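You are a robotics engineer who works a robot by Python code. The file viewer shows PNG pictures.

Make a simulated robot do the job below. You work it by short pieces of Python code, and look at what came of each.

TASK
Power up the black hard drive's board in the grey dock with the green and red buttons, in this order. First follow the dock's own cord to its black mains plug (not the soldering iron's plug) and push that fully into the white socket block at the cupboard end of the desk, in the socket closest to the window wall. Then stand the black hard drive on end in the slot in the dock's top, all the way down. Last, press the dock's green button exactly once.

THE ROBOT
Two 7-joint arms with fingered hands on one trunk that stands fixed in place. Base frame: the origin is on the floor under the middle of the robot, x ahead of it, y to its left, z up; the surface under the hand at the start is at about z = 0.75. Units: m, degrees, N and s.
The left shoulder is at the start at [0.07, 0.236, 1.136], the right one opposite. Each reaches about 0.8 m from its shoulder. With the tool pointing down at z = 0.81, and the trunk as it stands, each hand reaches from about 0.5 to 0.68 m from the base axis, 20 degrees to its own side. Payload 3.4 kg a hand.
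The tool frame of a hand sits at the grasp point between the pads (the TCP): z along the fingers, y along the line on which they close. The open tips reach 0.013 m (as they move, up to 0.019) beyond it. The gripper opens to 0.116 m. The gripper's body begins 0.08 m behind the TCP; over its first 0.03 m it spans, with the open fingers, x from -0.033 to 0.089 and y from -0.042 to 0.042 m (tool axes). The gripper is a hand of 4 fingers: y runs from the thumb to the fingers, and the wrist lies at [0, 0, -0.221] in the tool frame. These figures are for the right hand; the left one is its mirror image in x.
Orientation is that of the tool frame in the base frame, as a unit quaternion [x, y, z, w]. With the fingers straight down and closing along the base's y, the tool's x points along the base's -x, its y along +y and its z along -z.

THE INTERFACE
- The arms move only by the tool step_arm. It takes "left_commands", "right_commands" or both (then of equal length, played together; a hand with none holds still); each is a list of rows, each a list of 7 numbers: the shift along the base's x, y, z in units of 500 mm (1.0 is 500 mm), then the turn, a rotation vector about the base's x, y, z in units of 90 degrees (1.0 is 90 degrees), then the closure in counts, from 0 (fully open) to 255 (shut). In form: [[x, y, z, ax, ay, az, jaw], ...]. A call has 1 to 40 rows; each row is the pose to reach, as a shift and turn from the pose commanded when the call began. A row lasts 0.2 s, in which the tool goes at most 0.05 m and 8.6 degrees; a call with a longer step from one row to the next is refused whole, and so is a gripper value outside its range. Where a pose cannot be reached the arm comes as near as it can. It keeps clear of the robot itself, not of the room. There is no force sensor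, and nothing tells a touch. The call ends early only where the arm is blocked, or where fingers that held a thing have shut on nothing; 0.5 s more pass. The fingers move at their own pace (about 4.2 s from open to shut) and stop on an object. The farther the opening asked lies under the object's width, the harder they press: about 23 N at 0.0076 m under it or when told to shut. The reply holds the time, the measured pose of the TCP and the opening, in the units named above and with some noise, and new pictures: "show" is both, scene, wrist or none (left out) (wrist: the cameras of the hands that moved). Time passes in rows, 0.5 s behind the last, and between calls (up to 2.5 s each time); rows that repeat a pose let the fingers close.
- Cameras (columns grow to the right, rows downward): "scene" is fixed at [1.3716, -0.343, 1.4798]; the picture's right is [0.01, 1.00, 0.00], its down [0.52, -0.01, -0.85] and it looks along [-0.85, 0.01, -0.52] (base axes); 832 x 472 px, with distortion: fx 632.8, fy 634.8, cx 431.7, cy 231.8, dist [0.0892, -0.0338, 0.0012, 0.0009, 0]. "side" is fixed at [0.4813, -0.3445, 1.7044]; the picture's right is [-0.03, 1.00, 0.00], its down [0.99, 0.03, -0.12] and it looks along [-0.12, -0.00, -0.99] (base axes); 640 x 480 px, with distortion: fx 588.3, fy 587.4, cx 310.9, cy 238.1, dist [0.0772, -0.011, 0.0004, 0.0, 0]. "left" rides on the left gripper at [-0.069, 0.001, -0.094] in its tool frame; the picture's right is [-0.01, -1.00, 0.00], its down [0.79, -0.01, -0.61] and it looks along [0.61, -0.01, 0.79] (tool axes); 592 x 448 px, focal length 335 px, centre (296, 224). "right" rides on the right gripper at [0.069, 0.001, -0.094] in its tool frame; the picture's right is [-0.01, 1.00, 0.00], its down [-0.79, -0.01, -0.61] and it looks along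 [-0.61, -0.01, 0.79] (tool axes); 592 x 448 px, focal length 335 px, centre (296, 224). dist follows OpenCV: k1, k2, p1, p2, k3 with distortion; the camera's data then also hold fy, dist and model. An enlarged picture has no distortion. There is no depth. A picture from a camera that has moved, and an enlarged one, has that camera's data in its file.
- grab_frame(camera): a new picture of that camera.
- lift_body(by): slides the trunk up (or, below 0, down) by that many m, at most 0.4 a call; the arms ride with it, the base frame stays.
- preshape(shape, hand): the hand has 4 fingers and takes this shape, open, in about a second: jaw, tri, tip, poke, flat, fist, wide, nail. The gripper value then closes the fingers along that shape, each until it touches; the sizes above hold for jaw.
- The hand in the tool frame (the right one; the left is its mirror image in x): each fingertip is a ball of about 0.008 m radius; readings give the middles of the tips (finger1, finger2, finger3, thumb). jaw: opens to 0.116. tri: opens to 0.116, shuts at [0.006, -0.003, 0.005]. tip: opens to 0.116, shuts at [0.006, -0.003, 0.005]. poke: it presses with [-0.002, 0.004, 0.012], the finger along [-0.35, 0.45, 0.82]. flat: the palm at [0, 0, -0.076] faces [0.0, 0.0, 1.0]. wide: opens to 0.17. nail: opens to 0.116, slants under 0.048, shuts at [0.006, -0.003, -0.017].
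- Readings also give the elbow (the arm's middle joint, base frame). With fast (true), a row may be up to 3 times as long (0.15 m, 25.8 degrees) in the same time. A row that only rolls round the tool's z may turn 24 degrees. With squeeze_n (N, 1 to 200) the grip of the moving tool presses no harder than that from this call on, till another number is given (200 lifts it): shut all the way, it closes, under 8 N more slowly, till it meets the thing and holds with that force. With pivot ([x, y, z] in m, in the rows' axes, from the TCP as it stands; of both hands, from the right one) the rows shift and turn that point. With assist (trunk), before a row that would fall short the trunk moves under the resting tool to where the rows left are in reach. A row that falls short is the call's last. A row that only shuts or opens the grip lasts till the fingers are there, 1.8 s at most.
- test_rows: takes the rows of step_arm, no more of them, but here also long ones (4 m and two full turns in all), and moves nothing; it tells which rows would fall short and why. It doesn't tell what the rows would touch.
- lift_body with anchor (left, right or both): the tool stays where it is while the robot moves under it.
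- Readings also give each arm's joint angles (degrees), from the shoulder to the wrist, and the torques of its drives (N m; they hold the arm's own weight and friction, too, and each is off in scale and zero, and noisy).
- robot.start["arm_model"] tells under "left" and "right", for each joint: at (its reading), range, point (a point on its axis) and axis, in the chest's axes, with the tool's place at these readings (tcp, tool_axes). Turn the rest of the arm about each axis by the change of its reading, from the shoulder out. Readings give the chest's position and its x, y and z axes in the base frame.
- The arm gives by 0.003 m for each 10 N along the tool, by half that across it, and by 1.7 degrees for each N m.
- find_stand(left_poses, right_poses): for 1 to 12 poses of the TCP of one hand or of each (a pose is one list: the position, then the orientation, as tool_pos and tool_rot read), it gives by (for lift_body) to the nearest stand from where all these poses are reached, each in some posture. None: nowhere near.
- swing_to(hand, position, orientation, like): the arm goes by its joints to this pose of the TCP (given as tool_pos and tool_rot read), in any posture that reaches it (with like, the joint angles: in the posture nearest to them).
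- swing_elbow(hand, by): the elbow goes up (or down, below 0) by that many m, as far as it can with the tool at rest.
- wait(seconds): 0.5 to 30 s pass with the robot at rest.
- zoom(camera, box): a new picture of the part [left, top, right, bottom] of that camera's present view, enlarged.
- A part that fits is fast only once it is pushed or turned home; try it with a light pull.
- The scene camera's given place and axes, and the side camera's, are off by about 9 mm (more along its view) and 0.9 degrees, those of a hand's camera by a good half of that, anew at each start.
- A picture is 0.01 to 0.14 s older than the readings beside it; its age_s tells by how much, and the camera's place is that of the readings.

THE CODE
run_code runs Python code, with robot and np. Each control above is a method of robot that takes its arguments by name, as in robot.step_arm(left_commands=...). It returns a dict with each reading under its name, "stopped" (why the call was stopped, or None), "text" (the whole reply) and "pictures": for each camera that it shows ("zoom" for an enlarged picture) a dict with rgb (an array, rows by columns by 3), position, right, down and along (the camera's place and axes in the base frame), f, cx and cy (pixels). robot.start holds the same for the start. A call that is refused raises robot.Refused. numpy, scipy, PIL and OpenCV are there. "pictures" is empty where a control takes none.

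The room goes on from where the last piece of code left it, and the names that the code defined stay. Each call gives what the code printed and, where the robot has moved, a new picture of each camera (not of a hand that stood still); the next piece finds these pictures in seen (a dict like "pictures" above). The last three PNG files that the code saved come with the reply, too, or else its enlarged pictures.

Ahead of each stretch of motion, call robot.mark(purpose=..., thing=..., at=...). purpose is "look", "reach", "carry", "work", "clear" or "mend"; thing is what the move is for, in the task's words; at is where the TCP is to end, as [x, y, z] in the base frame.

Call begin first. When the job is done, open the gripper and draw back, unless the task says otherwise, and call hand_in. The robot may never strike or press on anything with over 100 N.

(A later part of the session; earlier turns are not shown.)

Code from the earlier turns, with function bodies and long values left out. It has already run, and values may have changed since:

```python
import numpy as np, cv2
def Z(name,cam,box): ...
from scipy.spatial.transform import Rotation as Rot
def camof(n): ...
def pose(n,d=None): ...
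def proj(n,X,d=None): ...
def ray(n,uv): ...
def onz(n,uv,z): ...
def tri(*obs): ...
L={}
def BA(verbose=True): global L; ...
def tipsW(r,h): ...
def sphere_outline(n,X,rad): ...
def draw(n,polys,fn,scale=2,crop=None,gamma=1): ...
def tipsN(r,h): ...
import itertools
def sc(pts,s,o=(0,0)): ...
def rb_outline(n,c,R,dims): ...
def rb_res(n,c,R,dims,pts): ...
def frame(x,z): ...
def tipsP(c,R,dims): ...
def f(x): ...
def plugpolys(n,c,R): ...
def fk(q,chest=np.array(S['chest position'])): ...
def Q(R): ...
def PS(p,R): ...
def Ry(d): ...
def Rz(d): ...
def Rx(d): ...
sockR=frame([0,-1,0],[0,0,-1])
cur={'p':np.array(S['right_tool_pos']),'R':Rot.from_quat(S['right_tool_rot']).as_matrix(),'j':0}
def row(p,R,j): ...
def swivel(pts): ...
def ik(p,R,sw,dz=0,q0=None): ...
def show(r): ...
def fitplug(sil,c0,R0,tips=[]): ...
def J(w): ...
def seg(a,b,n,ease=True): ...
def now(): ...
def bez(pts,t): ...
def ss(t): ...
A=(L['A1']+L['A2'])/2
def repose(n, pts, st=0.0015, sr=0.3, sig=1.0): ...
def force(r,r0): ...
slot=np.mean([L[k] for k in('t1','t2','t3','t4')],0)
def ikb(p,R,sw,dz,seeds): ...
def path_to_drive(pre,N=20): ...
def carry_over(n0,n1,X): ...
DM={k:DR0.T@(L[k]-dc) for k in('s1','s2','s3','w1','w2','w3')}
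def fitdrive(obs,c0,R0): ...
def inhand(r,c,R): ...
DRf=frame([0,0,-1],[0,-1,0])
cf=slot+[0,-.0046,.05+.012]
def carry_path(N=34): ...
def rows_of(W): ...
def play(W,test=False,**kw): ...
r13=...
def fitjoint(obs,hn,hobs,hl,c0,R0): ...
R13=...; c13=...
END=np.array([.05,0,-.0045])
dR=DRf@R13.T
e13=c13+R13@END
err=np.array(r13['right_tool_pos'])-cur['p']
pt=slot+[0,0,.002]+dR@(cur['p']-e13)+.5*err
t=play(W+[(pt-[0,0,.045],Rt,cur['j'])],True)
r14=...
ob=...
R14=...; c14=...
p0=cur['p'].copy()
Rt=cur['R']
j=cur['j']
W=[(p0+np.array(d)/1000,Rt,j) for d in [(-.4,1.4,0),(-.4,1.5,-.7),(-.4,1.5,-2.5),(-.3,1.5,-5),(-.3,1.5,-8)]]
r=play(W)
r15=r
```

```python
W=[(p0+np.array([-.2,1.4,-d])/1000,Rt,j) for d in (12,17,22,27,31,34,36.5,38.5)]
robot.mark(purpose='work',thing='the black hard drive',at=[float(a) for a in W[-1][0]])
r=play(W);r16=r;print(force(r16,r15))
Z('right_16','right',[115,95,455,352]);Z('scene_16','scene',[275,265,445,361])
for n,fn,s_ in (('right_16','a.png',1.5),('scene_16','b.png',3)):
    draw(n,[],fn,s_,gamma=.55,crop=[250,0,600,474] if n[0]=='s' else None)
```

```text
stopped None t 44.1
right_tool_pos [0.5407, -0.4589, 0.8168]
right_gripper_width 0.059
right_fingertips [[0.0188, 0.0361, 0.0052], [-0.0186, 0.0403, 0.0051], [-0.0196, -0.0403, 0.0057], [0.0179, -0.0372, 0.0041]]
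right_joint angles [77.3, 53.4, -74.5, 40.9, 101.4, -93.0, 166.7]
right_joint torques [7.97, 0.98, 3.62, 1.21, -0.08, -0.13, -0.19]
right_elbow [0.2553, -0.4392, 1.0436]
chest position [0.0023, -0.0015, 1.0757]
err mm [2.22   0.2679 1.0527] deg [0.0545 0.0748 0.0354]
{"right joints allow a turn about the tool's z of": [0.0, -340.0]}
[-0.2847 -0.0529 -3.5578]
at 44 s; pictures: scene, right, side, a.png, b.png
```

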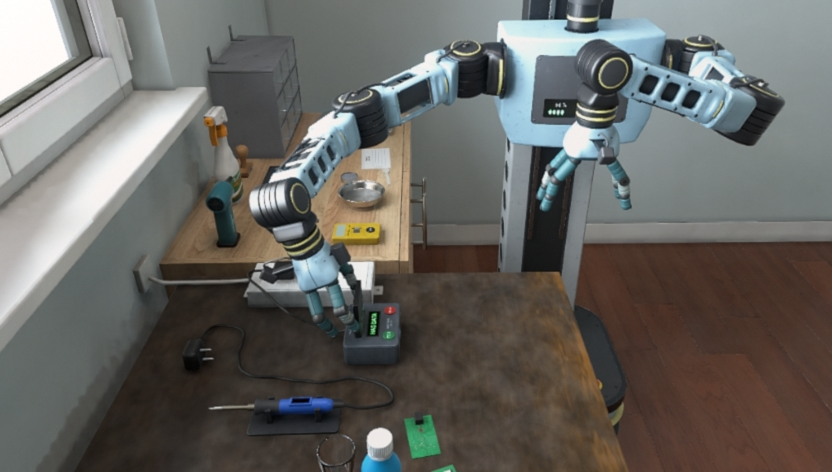

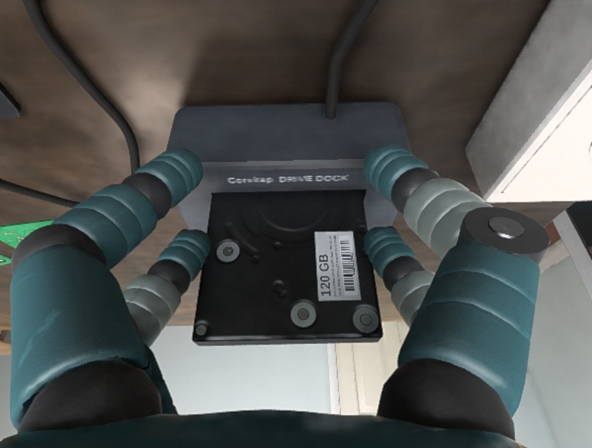

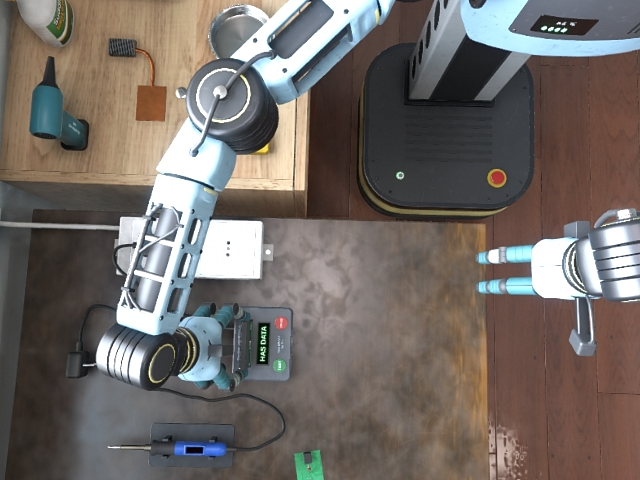

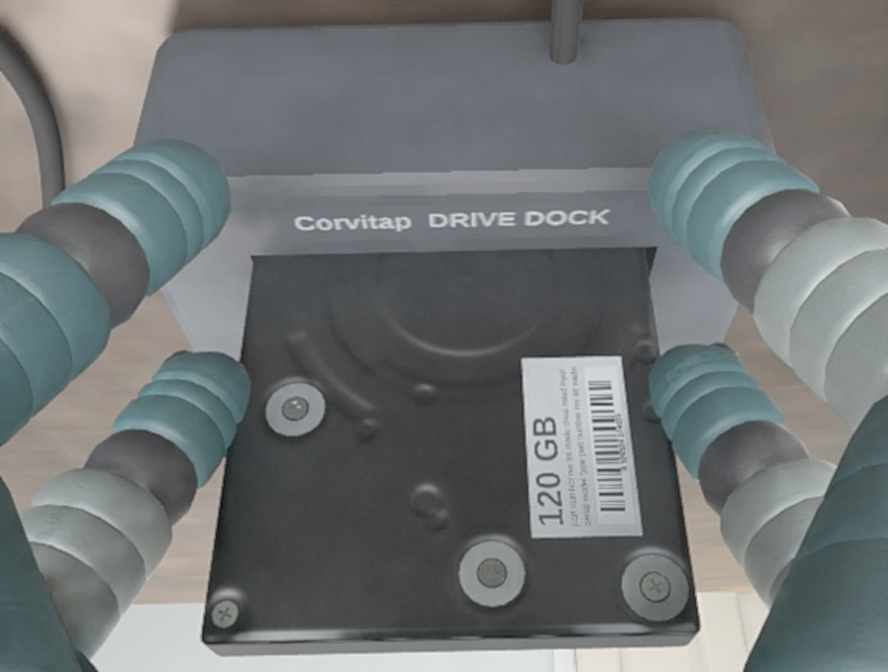

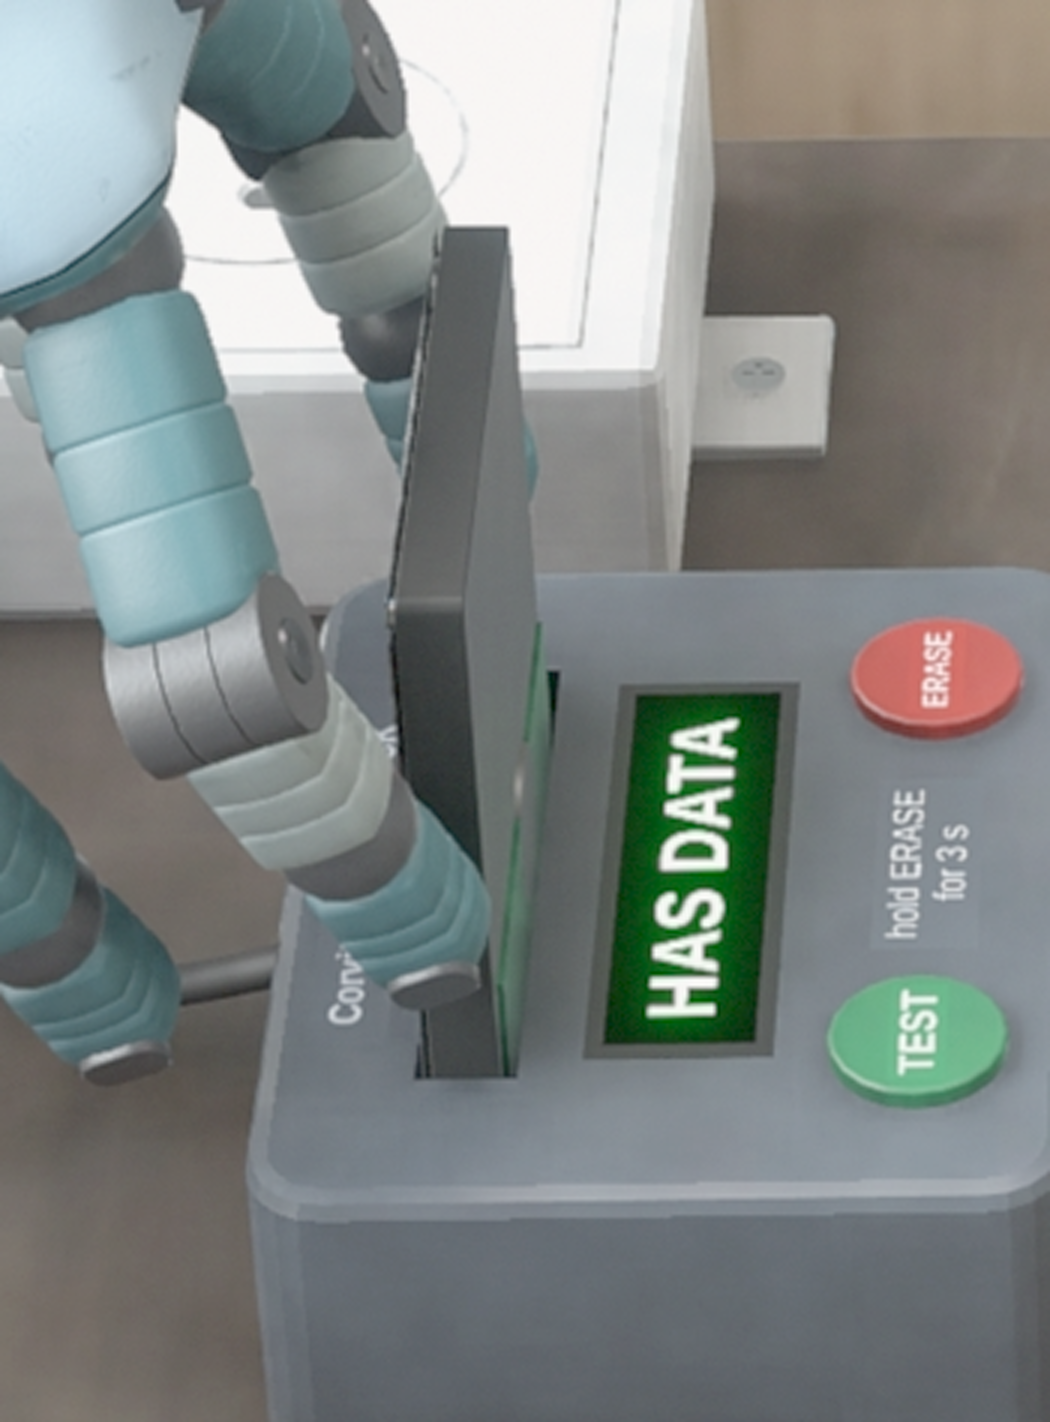

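```python
ob=[('scene_16',k,sc(v,3,(250,0))) for k,v in dict(b0=(465,603),c0=(396,603),b3=(508,227),c3=(444,227)).items()]
for n_,k,uv in ob:
    X=c14+R14@DM[k]+[0,.0018,0];dd=np.linspace(.025,.045,201);e=[abs(proj(n_,X-[0,0,d])[0][1]-uv[1]) for d in dd];print(k,'depth',dd[np.argmin(e)]-.0013)
W=[(p0+np.array([-.5,1.4,-d])/1000,Rt,j) for d in (40.5,42.5)]
robot.mark(purpose='work',thing='the black hard drive',at=[float(a) for a in W[-1][0]])
r=play(W);r17=r;print(force(r17,r15))
Z('scene_17','scene',[275,265,445,361])
draw('scene_17',[[uv] for _,_,uv in ob],'b.png',3,gamma=.55,crop=[250,0,600,474])
```

```text
b0 depth 0.0337
c0 depth 0.0336
b3 depth 0.034499999999999996
c3 depth 0.0344
stopped None t 44.8
right_tool_pos [0.5402, -0.4584, 0.8176]
right_gripper_width 0.059
right_fingertips [[0.0188, 0.0361, 0.0052], [-0.0186, 0.0403, 0.0051], [-0.0196, -0.0403, 0.0057], [0.0179, -0.0372, 0.0041]]
right_joint angles [77.0, 53.4, -74.4, 40.9, 101.6, -92.9, 166.7]
right_joint torques [5.15, 0.78, 1.82, 0.89, -0.5, -0.3, -0.25]
right_elbow [0.2518, -0.4388, 1.043]
chest position [0.0035, -0.0006, 1.0765]
err mm [2.02   0.7679 5.8527] deg [ 0.3876  0.0895 -0.0459]
{"right joints allow a turn about the tool's z of": [0.0, -340.0]}
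[-1.4829  0.1771 -9.171 ]
at 45 s; pictures: scene, side, b.png
```

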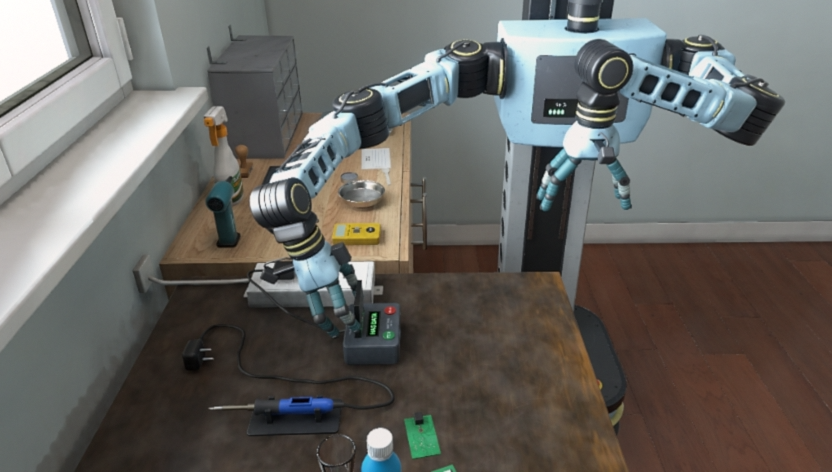

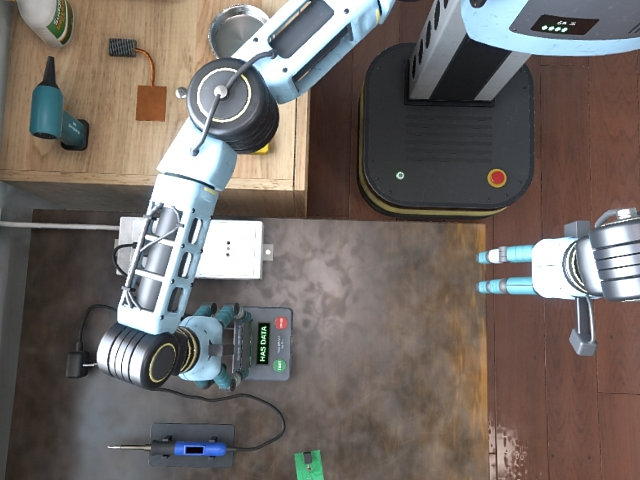

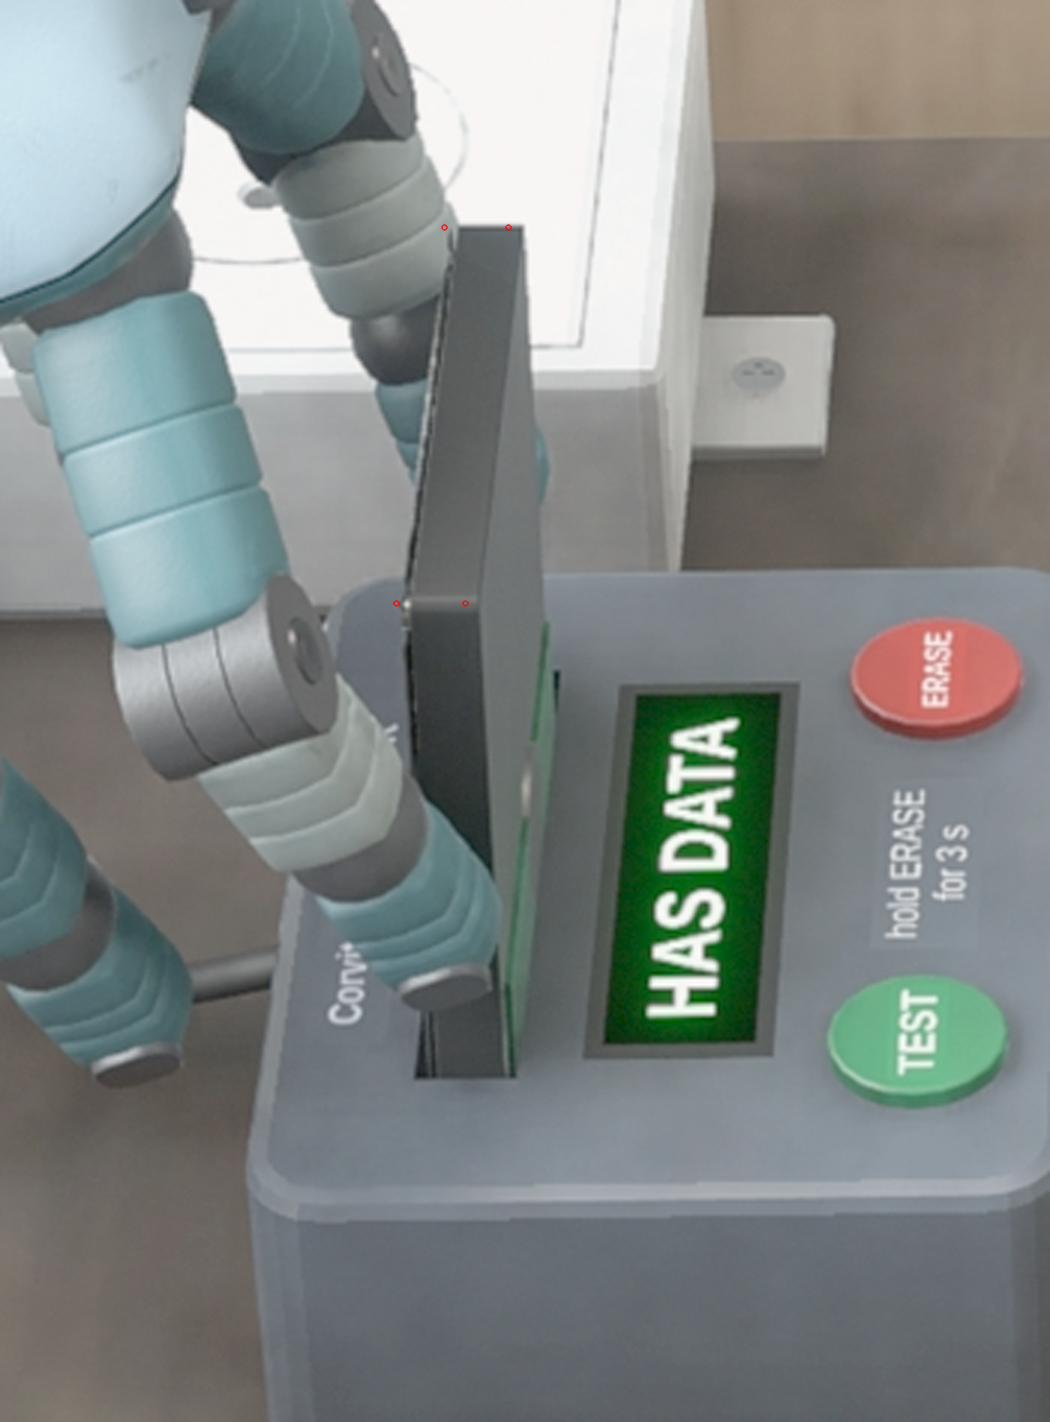

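```python
PK=np.array([-.002,.004,.012]);gb=L['green']
def grid(lo,hi,n=7): return np.array(list(itertools.product(*[np.linspace(a,b,n) for a,b in zip(lo,hi)])))
HB=np.concatenate([grid([-.033,-.066,-.123],[.033,.066,-.025]),grid([.03,-.015,-.115],[.089,.015,-.08],4),grid([-.053,-.008,-.123],[-.03,.008,-.092],3)])
dlo=slot+[-.035,-.006,0];dhi=slot+[.035,.008,.066]
def clear(p,R,B=HB): X=p+B@R.T;return np.linalg.norm(np.maximum(0,np.maximum(dlo-X,X-dhi)),axis=1).min()
Rb0=frame([0,-1,0],[0,0,-1])
for yaw in (0,20,35,50):
    for lean in (10,20,30):
        R=Rx(-lean)@Rz(yaw)@Rb0;p=gb-R@PK
        print(yaw,lean,round(clear(p,R),3),*ik(p,R,75,-.06,[60,50,-50,60,60,-90,160])[:2],*ik(p+[0,0,.09],R,75,-.06,[60,50,-50,60,60,-90,160])[:2])
```

```text
0 10 0.014 [  50.   19.   -6.   63.    7. -112.  172.] 0.4 [  68.   25.  -20.   51.   21. -115.  172.] 24.2
0 20 0.021 [  48.   15.   -7.   66.   -5. -112.  172.] 0.4 [  62.   19.  -16.   58.    4. -115.  172.] 27.7
0 30 0.03 [  46.   11.   -9.   67.  -17. -111.  172.] 0.4 [  55.   -0.    7.   69.  -40. -115.  156.] 0.6
20 10 0.0 [  63.   40.  -50.   63.   52. -101.  172.] 0.2 [  75.   41.  -54.   64.   57. -110.  172.] 0.2
20 20 0.004 [  58.   34.  -43.   66.   35. -107.  172.] 0.2 [  71.   37.  -49.   67.   42. -115.  172.] 0.2
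20 30 0.013 [  56.   30.  -42.   66.   21. -110.  172.] 0.2 [  72.   35.  -55.   67.   36. -115.  172.] 7.9
35 10 0.0 [ 72.  44. -68.  63.  65. -95. 161.] 0.0 [  83.   45.  -71.   64.   69. -104.  160.] 0.0
35 20 0.0 [ 71.  41. -69.  66.  55. -99. 165.] 0.0 [  82.   42.  -70.   67.   59. -108.  163.] 0.0
35 30 0.005 [  70.   37.  -70.   66.   45. -103.  168.] 0.0 [  80.   39.  -71.   69.   50. -111.  165.] 0.0
50 10 0.0 [ 72.  44. -68.  64.  65. -95. 146.] 0.0 [  83.   45.  -70.   64.   69. -104.  146.] 0.0
50 20 0.0 [ 71.  41. -69.  66.  55. -99. 150.] 0.0 [  82.   42.  -70.   67.   59. -108.  149.] 0.0
50 30 0.003 [  70.   37.  -70.   66.   45. -103.  153.] 0.0 [  80.   39.  -71.   69.   50. -112.  150.] 0.0
at 45 s; pictures: none, as the robot has not moved
```

```python
Rb=Ry(-10)@Rx(-20)@Rz(10)@Rb0;print(Rb[:,2],clear(gb-Rb@PK,Rb))
ph=gb-Rb@PK+[-.005,.02,.085]
pe=p0+np.array([-.5,1.4,-36])/1000
W1=[(pe,Rt,j),(pe,Rt,J(.088))]
rv=Rot.from_matrix(Rb@Rt.T).as_rotvec();N=14;W2=[]
for i in range(1,N+1):
    t=i/N;s=.6*ss(t)+.4*t
    W2.append((bez([pe,pe+[0,-.012,.075],pe+[0,0,.095],ph],s),Rot.from_rotvec(rv*ss((t-.2)/.8)).as_matrix()@Rt,J(.088)))
FB=np.array([[x,y,z] for x in(-.019,.019) for y,z in((.052,.005),(-.052,.005),(.058,-.02),(-.058,-.02),(.04,-.06),(-.04,-.06),(0,-.08))])
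for w in W2: print(w[0],round(clear(w[0],w[1],FB)-.008,3))
t=play(W1+W2+[(gb-Rb@PK-[0,0,.008],Rb,J(.088))],True)
if 'every row is in reach' in t['text'] and min(clear(w[0],w[1],FB) for w in W2)>.014:
    robot.mark(purpose='clear',thing='the black hard drive',at=[float(a) for a in W2[-1][0]])
    r=play(W1+W2)
    if not r['stopped']:
        robot.mark(purpose='reach',thing="the dock's green button",at=[float(a) for a in gb-Rb@PK])
        r=robot.preshape(shape='poke',hand='right');cur['j']=0;show(r);r18=r
        Z('scene_18','scene',[290,215,500,375])
```

```text
[ 0.1632 -0.342  -0.9254] 0.011878225899571493
[ 0.5382 -0.4604  0.8264] 0.007
[ 0.5382 -0.4618  0.8372] 0.007
[ 0.5383 -0.4628  0.8495] 0.007
[ 0.5386 -0.4629  0.8619] 0.008
[ 0.5392 -0.4615  0.8735] 0.015
[ 0.5403 -0.4579  0.8834] 0.021
[ 0.5421 -0.4518  0.8912] 0.024
[ 0.5447 -0.4431  0.8964] 0.026
[ 0.5481 -0.4316  0.8992] 0.027
[ 0.5523 -0.418   0.8998] 0.027
[ 0.557  -0.4032  0.8987] 0.027
[ 0.5618 -0.3883  0.8965] 0.028
[ 0.5661 -0.3749  0.8939] 0.034
[ 0.5695 -0.3646  0.8916] 0.039
right hand would fall short: row 10, 11, 12, 13, 14, 15, 16, 17 (row 10: joint 3, 7 at its end (1 is at the shoulder); short by 0.009 m and 5.0 degrees; another posture of the arm reaches the last pose; with assist the robot looks for a place from which the rows are in reach)
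right fingertips at the last pose, as now bent (base frame): [[0.544, -0.409, 0.796], [0.535, -0.375, 0.782], [0.614, -0.362, 0.791], [0.615, -0.396, 0.805]]
at 45 s; pictures: scene, side
```

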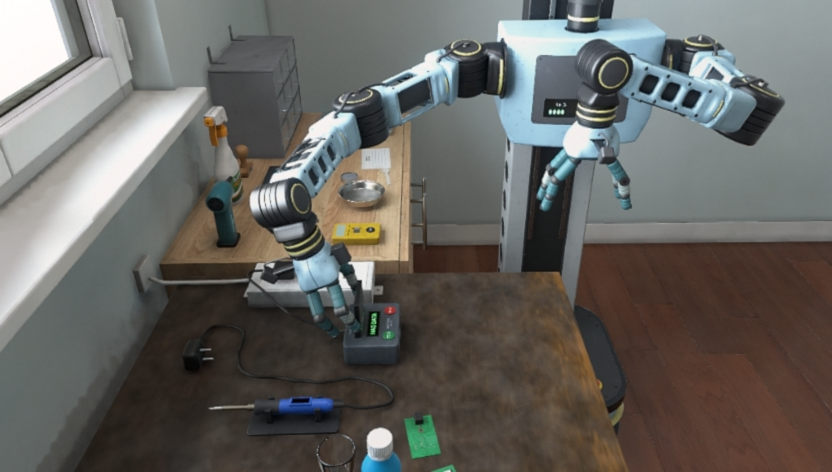

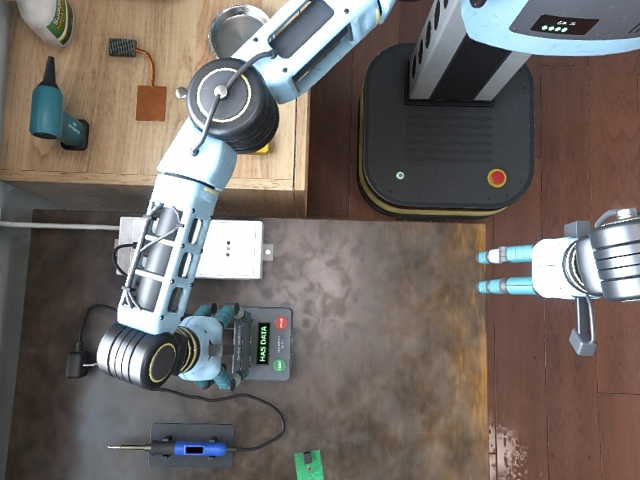

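```python
KB=np.array([[x,s*y,z] for x in(-.022,.022) for s in(-1,1) for y,z in((.057,-.04),(.04,-.06),(.035,-.025),(.033,-.085))]+[[.08,0,-.085],[-.045,0,-.1]])
def to_button(Rb,yaw,N):
    ph=gb-Rb@PK+[-.005,.02,.075];rv=Rot.from_matrix(Rb@Rz(yaw)@Rt.T).as_rotvec();W=[]
    for i in range(1,N+1):
        t=i/N;tp=min(1,t*1.0);s=1-(1-tp)**1.6;u=np.clip((i-3)/(N-3),0,1);b=.5*ss(u)+.5*u
        W.append((bez([pe,pe+[0,-.012,.075],pe+[0,0,.10],ph],s),Rot.from_rotvec(rv*b).as_matrix()@Rt@Rz(-yaw*b),J(.088)))
    return W
for yaw,ly,lx,N in ((20,20,0,15),(28,22,0,15),(35,25,0,15),(35,25,10,15),(45,30,0,15),(120,20,5,24),(135,15,8,26),(150,15,8,28)):
    Rb=Ry(-lx)@Rx(-ly)@Rz(yaw)@Rb0;W2=to_button(Rb,yaw,N)
    t=robot.test_rows(right_commands=rows_of(W1+W2+[(gb-Rb@PK-[0,0,.008],Rb,J(.088))]))
    print(yaw,ly,lx,'clear',round(clear(gb-Rb@PK-[0,0,.003],Rb,KB)-.01,3),'way',round(min(clear(w[0],w[1],FB) for w in W2)-.008,3),t['text'][:120].split('\n')[0])
```

```text
20 20 0 clear 0.011 way 0.007 right hand would fall short: row 12, 13, 14, 15, 16, 17, 18 (row 12: joint 3, 7 at its end (1 is at the shoulder); short
28 22 0 clear 0.008 way 0.007 every row is in reach
35 25 0 clear 0.008 way 0.007 every row is in reach
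35 25 10 clear 0.008 way 0.007 every row is in reach
45 30 0 clear 0.011 way 0.007 every row is in reach
120 20 5 clear -0.003 way 0.007 every row is in reach
135 15 8 clear 0.003 way 0.007 every row is in reach
150 15 8 clear 0.011 way 0.007 every row is in reach
at 45 s; pictures: scene, side
```

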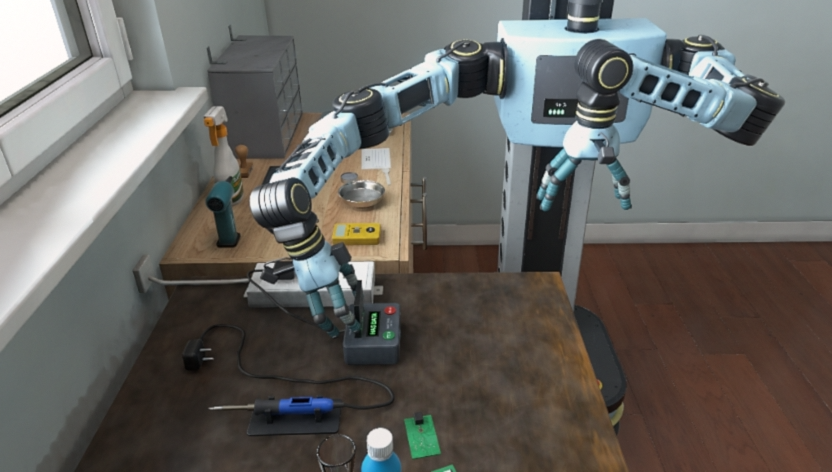

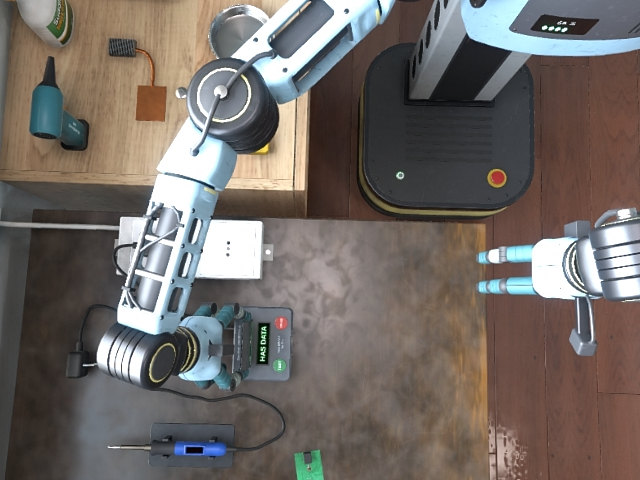

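```python
ok=None
for yaw,ly,lx,N in ((35,32,10,16),(38,32,10,16),(35,29,10,16)):
    Rb=Ry(-lx)@Rx(-ly)@Rz(yaw)@Rb0;W2=to_button(Rb,yaw,N)
    t=robot.test_rows(right_commands=rows_of(W1+W2+[(gb-Rb@PK-[0,0,.008],Rb,J(.088))]))
    way=min(clear(w[0],w[1],FB) for w in W2)-.008
    print(yaw,ly,lx,'clear',round(clear(gb-Rb@PK-[0,0,.003],Rb,KB)-.01,3),'way',round(way,3),'end',round(clear(*W2[-1][:2],FB)-.008,3),t['text'][:120].split('\n')[0])
    if 'every row is in reach' in t['text'] and way>.006: ok=True;break
if ok:
    robot.mark(purpose='clear',thing='the black hard drive',at=[float(a) for a in W2[-1][0]])
    r=play(W1+W2)
    if not r['stopped']:
        robot.mark(purpose='reach',thing="the dock's green button",at=[float(a) for a in gb-Rb@PK])
        r=robot.preshape(shape='poke',hand='right');cur['j']=0;show(r);r18=r
        Z('scene_18','scene',[290,215,500,375])
```

```text
35 32 10 clear 0.017 way 0.007 end 0.037 every row is in reach
stopped None t 51.1
right_tool_pos [0.5704, -0.3588, 0.8811]
right_gripper_width 0.0876
right_fingertips [[0.0187, 0.0518, 0.0051], [-0.0191, 0.0521, 0.0045], [-0.0192, -0.0519, 0.0051], [0.0178, -0.0514, 0.0045]]
right_joint angles [63.1, 38.5, -51.8, 84.3, 31.5, -115.2, 170.3]
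right_joint torques [10.51, 1.07, 4.99, 3.11, -0.49, -0.17, -0.14]
right_elbow [0.282, -0.3884, 0.9887]
chest position [0.0039, -0.0019, 1.0766]
err mm [0.4221 1.8111 1.2919] deg [ 0.0617  0.3386 -0.1652]
{"right joints allow a turn about the tool's z of": [0.0, -360.0]}
stopped None t 52.7
right_tool_pos [0.5702, -0.3591, 0.8813]
right_gripper_width 0.0002
right_fingertips [[0.0187, 0.0135, -0.0173], [-0.0187, 0.0113, -0.0181], [-0.0181, -0.0109, -0.0163], [0.0016, 0.0, 0.0051]]
right_joint angles [63.1, 38.5, -51.7, 84.4, 31.5, -115.2, 170.3]
right_joint torques [10.09, 1.06, 5.12, 3.43, -0.43, -0.13, -0.12]
right_elbow [0.282, -0.3884, 0.9887]
chest position [0.0039, -0.002, 1.0766]
err mm [0.2221 1.5111 1.4919] deg [ 0.0847  0.3149 -0.2612]
at 53 s; pictures: scene, right, side, 170_zoom.png
```

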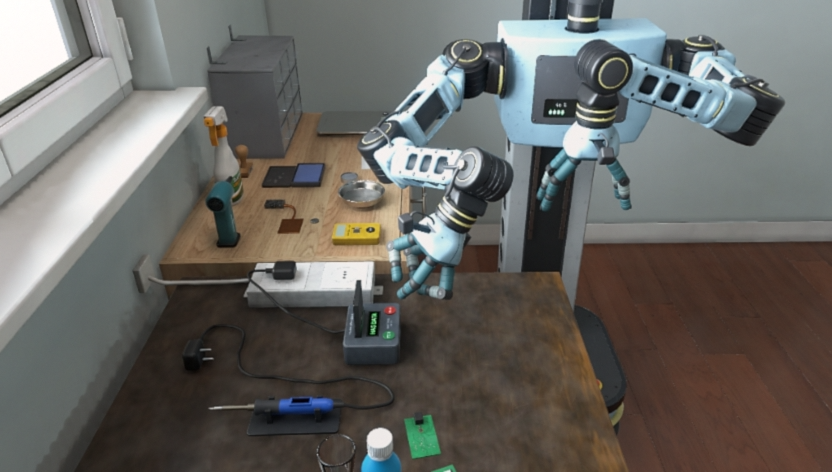

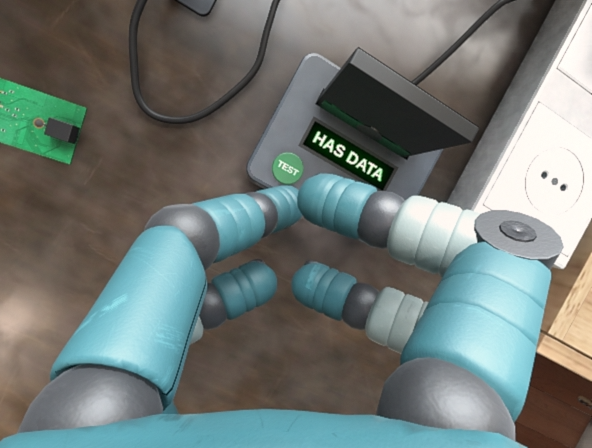

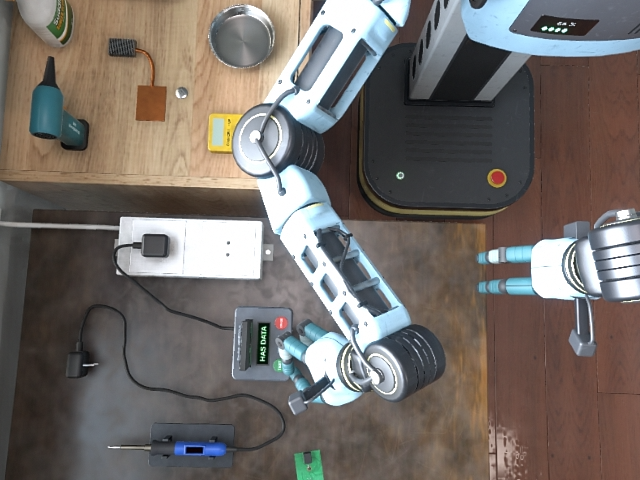

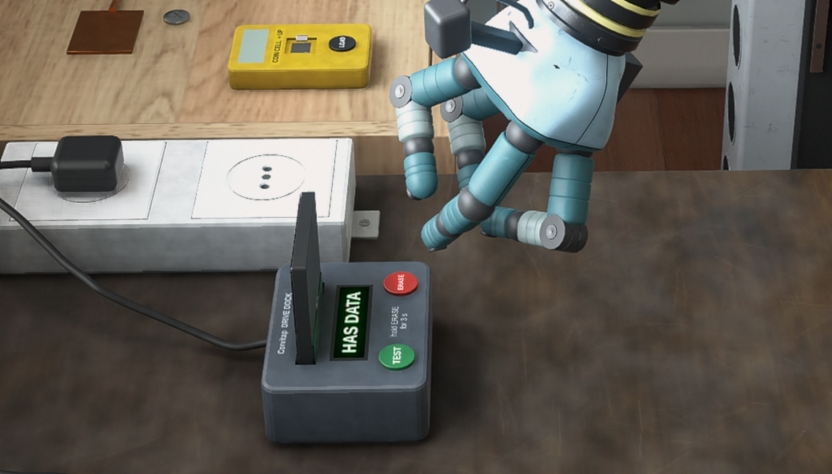

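```python
TH=np.array(r18['right_fingertips'][3]);pp=gb+[0,0,.008]-Rb@TH
F=np.array(r18['right_fingertips'][:3]);KN=np.array([[.019,.057,-.045],[-.019,.057,-.045],[-.019,-.057,-.045]])
ALL=np.concatenate([F+(KN-F)*s for s in np.linspace(0,1,5)])
X=pp-[0,0,.003]+ALL@Rb.T
print('drive',clear(pp-[0,0,.003],Rb,ALL)-.012,'red',np.linalg.norm(X-L['red'],axis=1).min());print(X[:3]-gb,X[-3:]-gb)
W=seg(now(),(pp+[0,0,.011],Rb,0),7)
t=play(W,True)
if 'every row is in reach' in t['text']:
    robot.mark(purpose='reach',thing="the dock's green button",at=[float(a) for a in pp])
    r=play(W);r19=r
    Z('scene_19','scene',[325,285,465,365]);Z('side_19','side',[225,305,345,395]);Z('right_19','right',[190,110,390,261])
    for n,fn in (('scene_19','a.png'),('side_19','b.png'),('right_19','c.png')):
        draw(n,[sphere_outline(n,tipsW(r,'right')[3],.008),proj(n,np.array([gb,gb+[0,0,.019]]))],fn,1.5)
    print(tipsW(r,'right')[3]-gb)
```

```text
drive 0.016486300423709188 red 0.03961882764957513
[[-0.0065 -0.0066  0.0348]
 [-0.0231  0.0209  0.0155]
 [-0.0034  0.0303  0.0108]] [[-0.0479 -0.0133  0.065 ]
 [-0.0665  0.0131  0.0449]
 [ 0.0315  0.0686  0.027 ]]
every row is in reach
right fingertips at the last pose, as now bent (base frame): [[0.568, -0.394, 0.843], [0.551, -0.366, 0.823], [0.57, -0.355, 0.819], [0.575, -0.387, 0.813]]
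stopped None t 54.6
right_tool_pos [0.5724, -0.3844, 0.8163]
right_gripper_width 0.0002
right_fingertips [[0.0189, 0.0125, -0.0211], [-0.0184, 0.0124, -0.0205], [-0.019, -0.0121, -0.0204], [0.0022, 0.0012, 0.0057]]
right_joint angles [57.4, 41.2, -53.8, 81.9, 30.8, -105.9, 171.8]
right_joint torques [9.57, 2.14, 5.33, 3.52, -0.46, -0.07, -0.12]
right_elbow [0.2646, -0.3981, 0.9687]
chest position [0.0036, -0.0024, 1.0749]
err mm [ 1.6061 -0.6877 -0.4763] deg [-0.0113  0.368  -0.2842]
{"right joints allow a turn about the tool's z of": [50.0, -360.0]}
[ 0.0009 -0.002   0.0185]
at 55 s; pictures: scene, right, side, a.png, b.png, c.png
```

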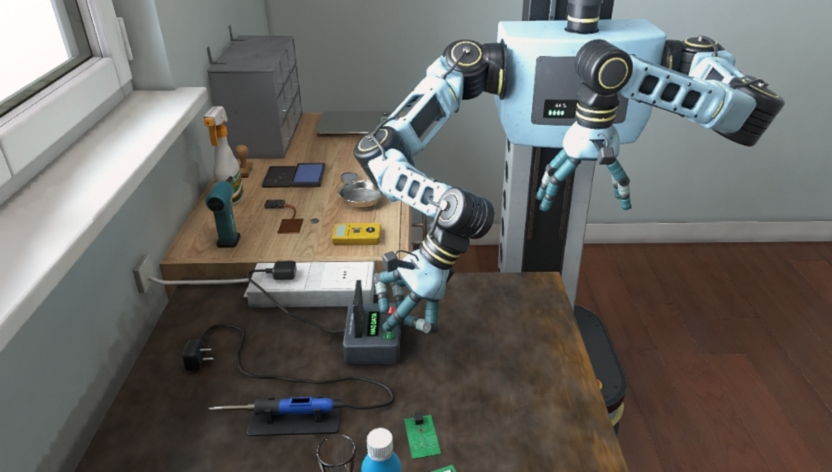

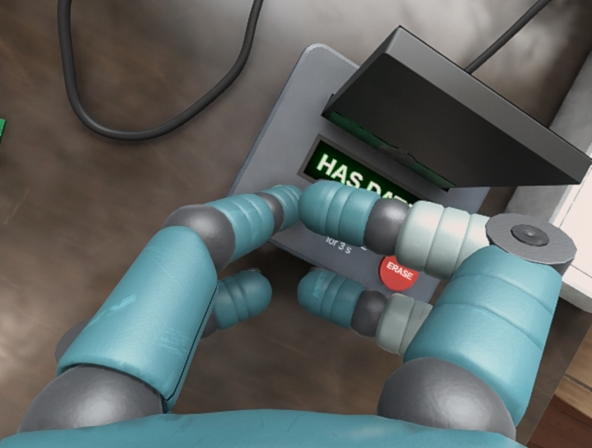

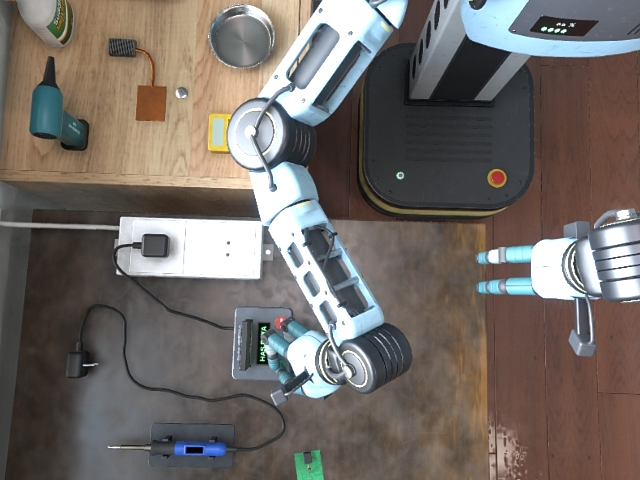

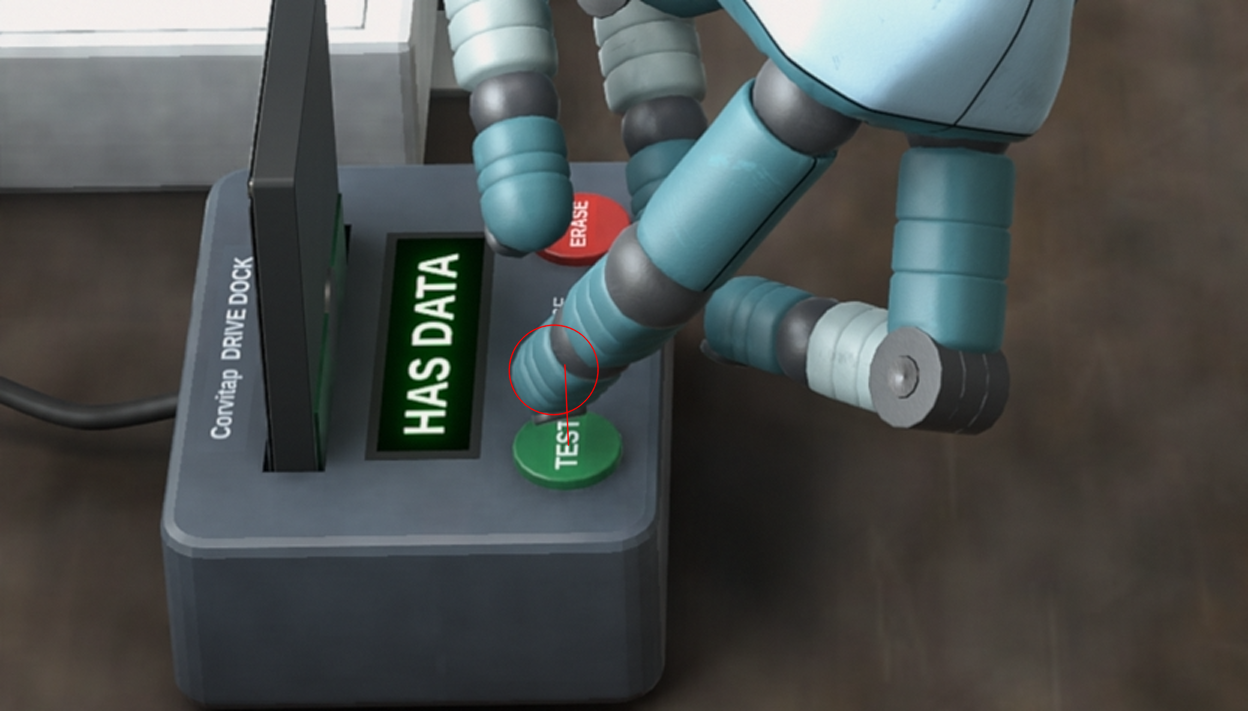

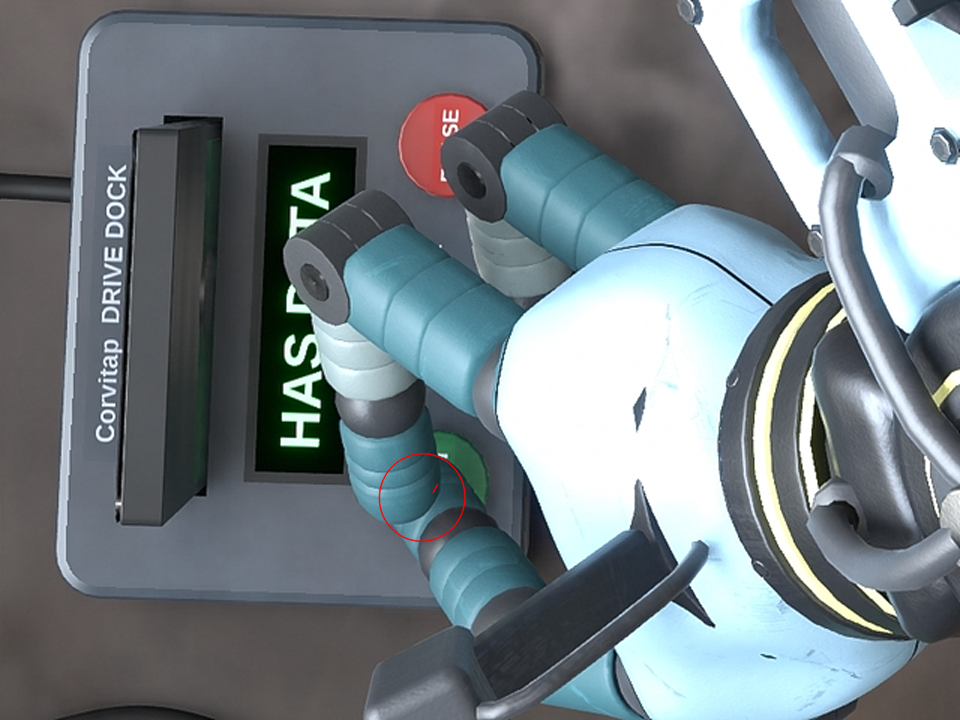

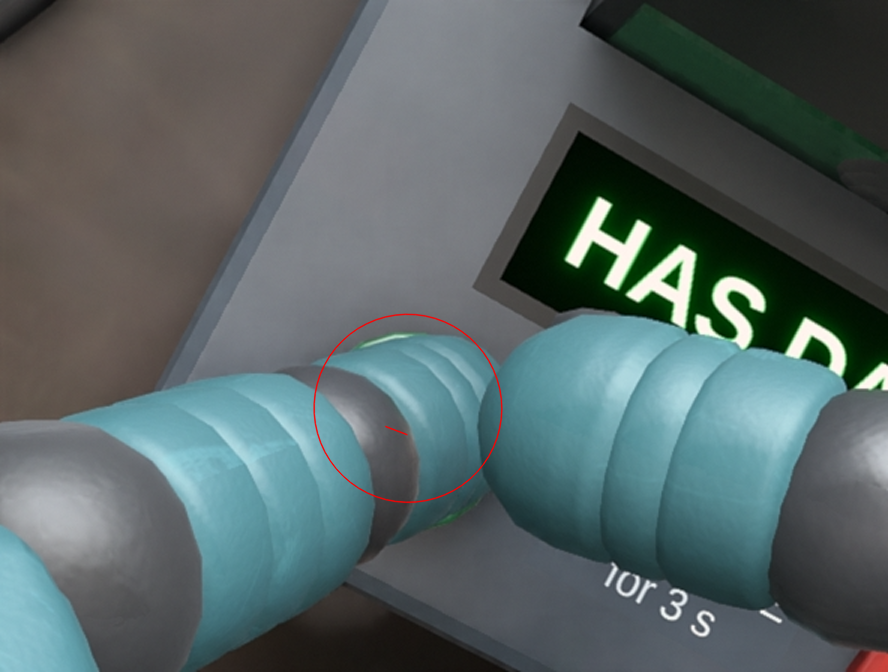

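```python
pb=cur['p'].copy()
W=[(pb+np.array(d)/1000,Rb,0) for d in [(-.7,.7,-4),(-1,1,-8),(-1,1,-11),(-1,.9,-13.5),(-1,.8,-15.5)]]
robot.mark(purpose='work',thing="the dock's green button",at=[float(a) for a in W[-1][0]])
r=play(W);r20=r;print(force(r20,r19),tipsW(r,'right')[3]-gb)
Z('scene_20','scene',[325,285,465,365]);draw('scene_20',[],'a.png',1.5)
```

```text
stopped None t 56.1
right_tool_pos [0.573, -0.3815, 0.8052]
right_gripper_width 0.0002
right_fingertips [[0.0189, 0.0125, -0.0211], [-0.0184, 0.0124, -0.0205], [-0.019, -0.0121, -0.0204], [0.0022, 0.0022, 0.0048]]
right_joint angles [56.2, 40.6, -54.0, 81.2, 29.9, -104.5, 172.4]
right_joint torques [4.37, 0.95, 2.16, 1.04, 1.15, -0.73, -0.14]
right_elbow [0.2661, -0.3949, 0.9667]
chest position [0.0023, 0.0002, 1.0764]
err mm [3.2061 1.4123 3.9237] deg [ 0.0644 -0.1755 -0.1212]
{"right joints allow a turn about the tool's z of": [50.0, -360.0]}
[ -2.0282   0.1966 -10.4924] [0.0006 0.0009 0.0083]
at 56 s; pictures: scene, right, side, a.png
```

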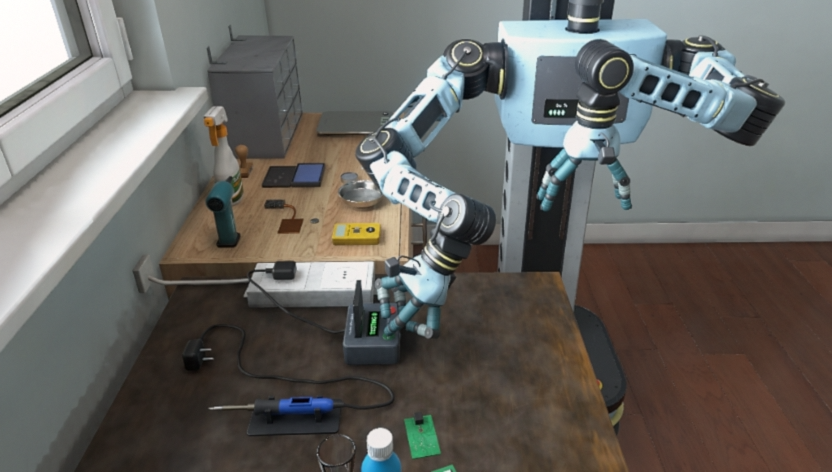

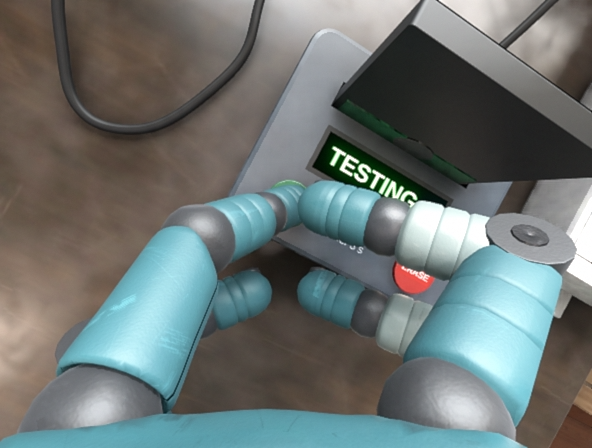

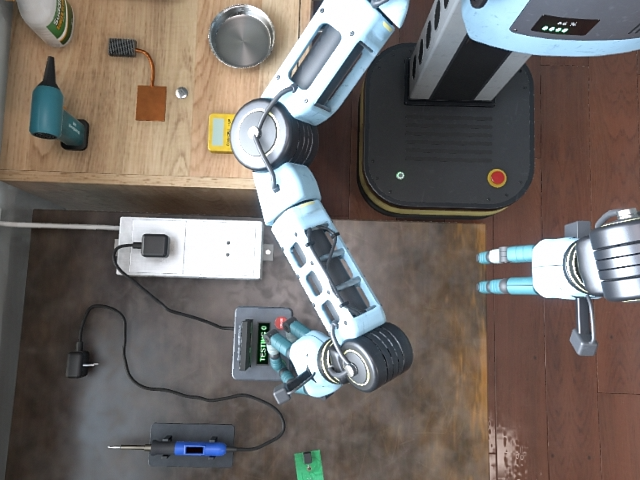

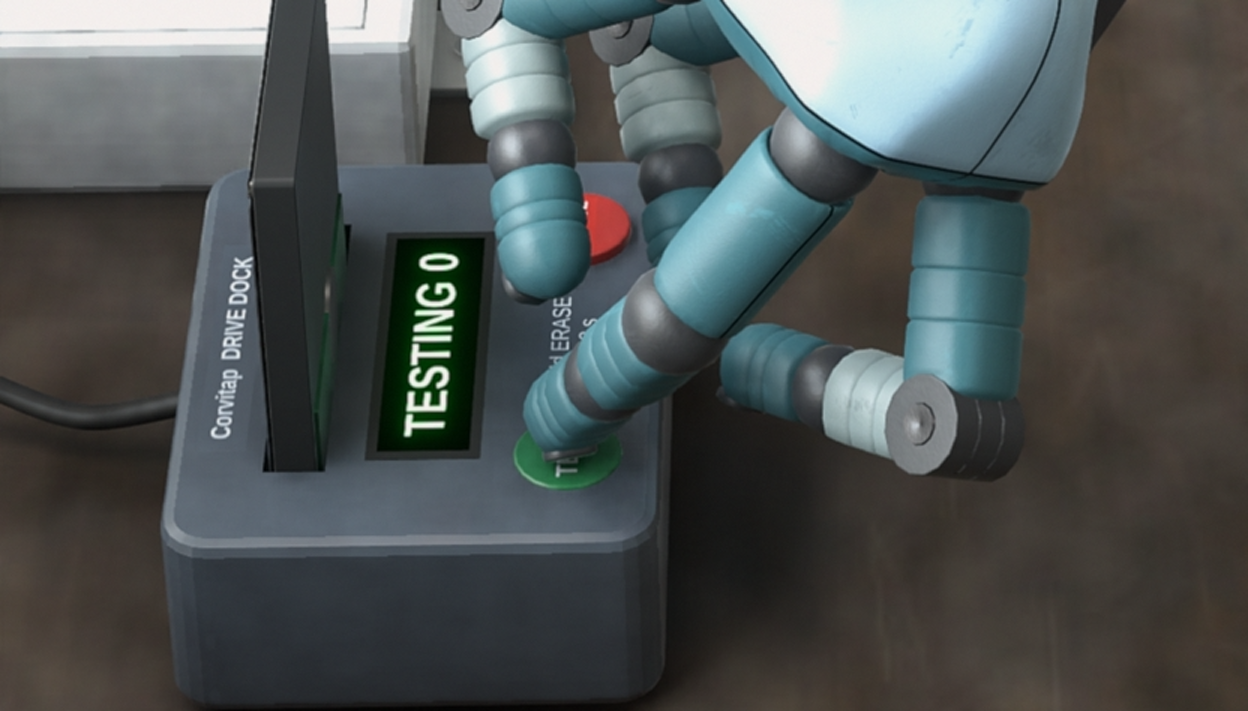

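```python
ps=cur['p'].copy();pend=np.array([.55,-.31,.91]);Re=Ry(-22)@Rx(-12)@Rz(55)@Rb0
rv=Rot.from_matrix(Re@Rb.T).as_rotvec();N=8;W=[]
for i in range(1,N+1):
    t=i/N;s=.4*ss(t)+.6*t
    W.append((bez([ps,ps+[0,.005,.07],pend],s),Rot.from_rotvec(rv*ss((t-.15)/.85)).as_matrix()@Rb,0))
cl=min(clear(w[0],w[1],ALL) for w in W)-.012;print(cl)
t=play(W,True)
if 'every row is in reach' in t['text'] and cl>.01:
    robot.mark(purpose='clear',thing="the dock's green button",at=[float(a) for a in pend])
    r=play(W)
    r=robot.preshape(shape='jaw',hand='right');show(r)
    Z('scene_21','scene',[225,245,445,375]);Z('side_21','side',[100,210,330,392]);Z('scene_21p','scene',[235,235,339,294])
    draw('scene_21',[],'a.png',1.3);draw('side_21',[],'b.png',1.5);draw('scene_21p',plugpolys('scene_21p',A+[0,0,.012],sockR)[:1],'c.png',1)
```

```text
0.02073302808061116
every row is in reach
right fingertips at the last pose, as now bent (base frame): [[0.549, -0.326, 0.936], [0.523, -0.304, 0.92], [0.538, -0.284, 0.921], [0.553, -0.313, 0.906]]
stopped None t 58.2
right_tool_pos [0.5511, -0.31, 0.9093]
right_gripper_width 0.0002
right_fingertips [[0.0189, 0.0125, -0.0211], [-0.0184, 0.0124, -0.0205], [-0.019, -0.0121, -0.0204], [0.0013, 0.001, 0.0058]]
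right_joint angles [57.2, 49.1, -41.8, 104.5, 48.7, -106.1, 161.1]
right_joint torques [9.08, 1.6, 5.6, 2.54, -0.31, 0.03, -0.18]
right_elbow [0.2457, -0.4297, 0.9876]
chest position [0.0026, -0.0013, 1.0764]
err mm [ 1.1  0.  -0.7] deg [-0.0522  0.2342 -0.0842]
{"right joints allow a turn about the tool's z of": [20.0, -340.0]}
stopped None t 59.1
right_tool_pos [0.5512, -0.3101, 0.9091]
right_gripper_width 0.1144
right_fingertips [[0.019, 0.064, 0.0053], [-0.0191, 0.0634, 0.0054], [-0.019, -0.0627, 0.0047], [0.016, -0.0629, 0.0062]]
right_joint angles [57.2, 49.0, -41.8, 104.4, 48.8, -106.1, 161.1]
right_joint torques [8.75, 2.04, 5.46, 2.86, -0.36, 0.12, -0.12]
right_elbow [0.2457, -0.4297, 0.9876]
chest position [0.0026, -0.0015, 1.0764]
err mm [ 1.2 -0.1 -0.9] deg [-0.0279  0.2294 -0.1902]
at 59 s; pictures: scene, right, side, a.png, b.png, c.png
```

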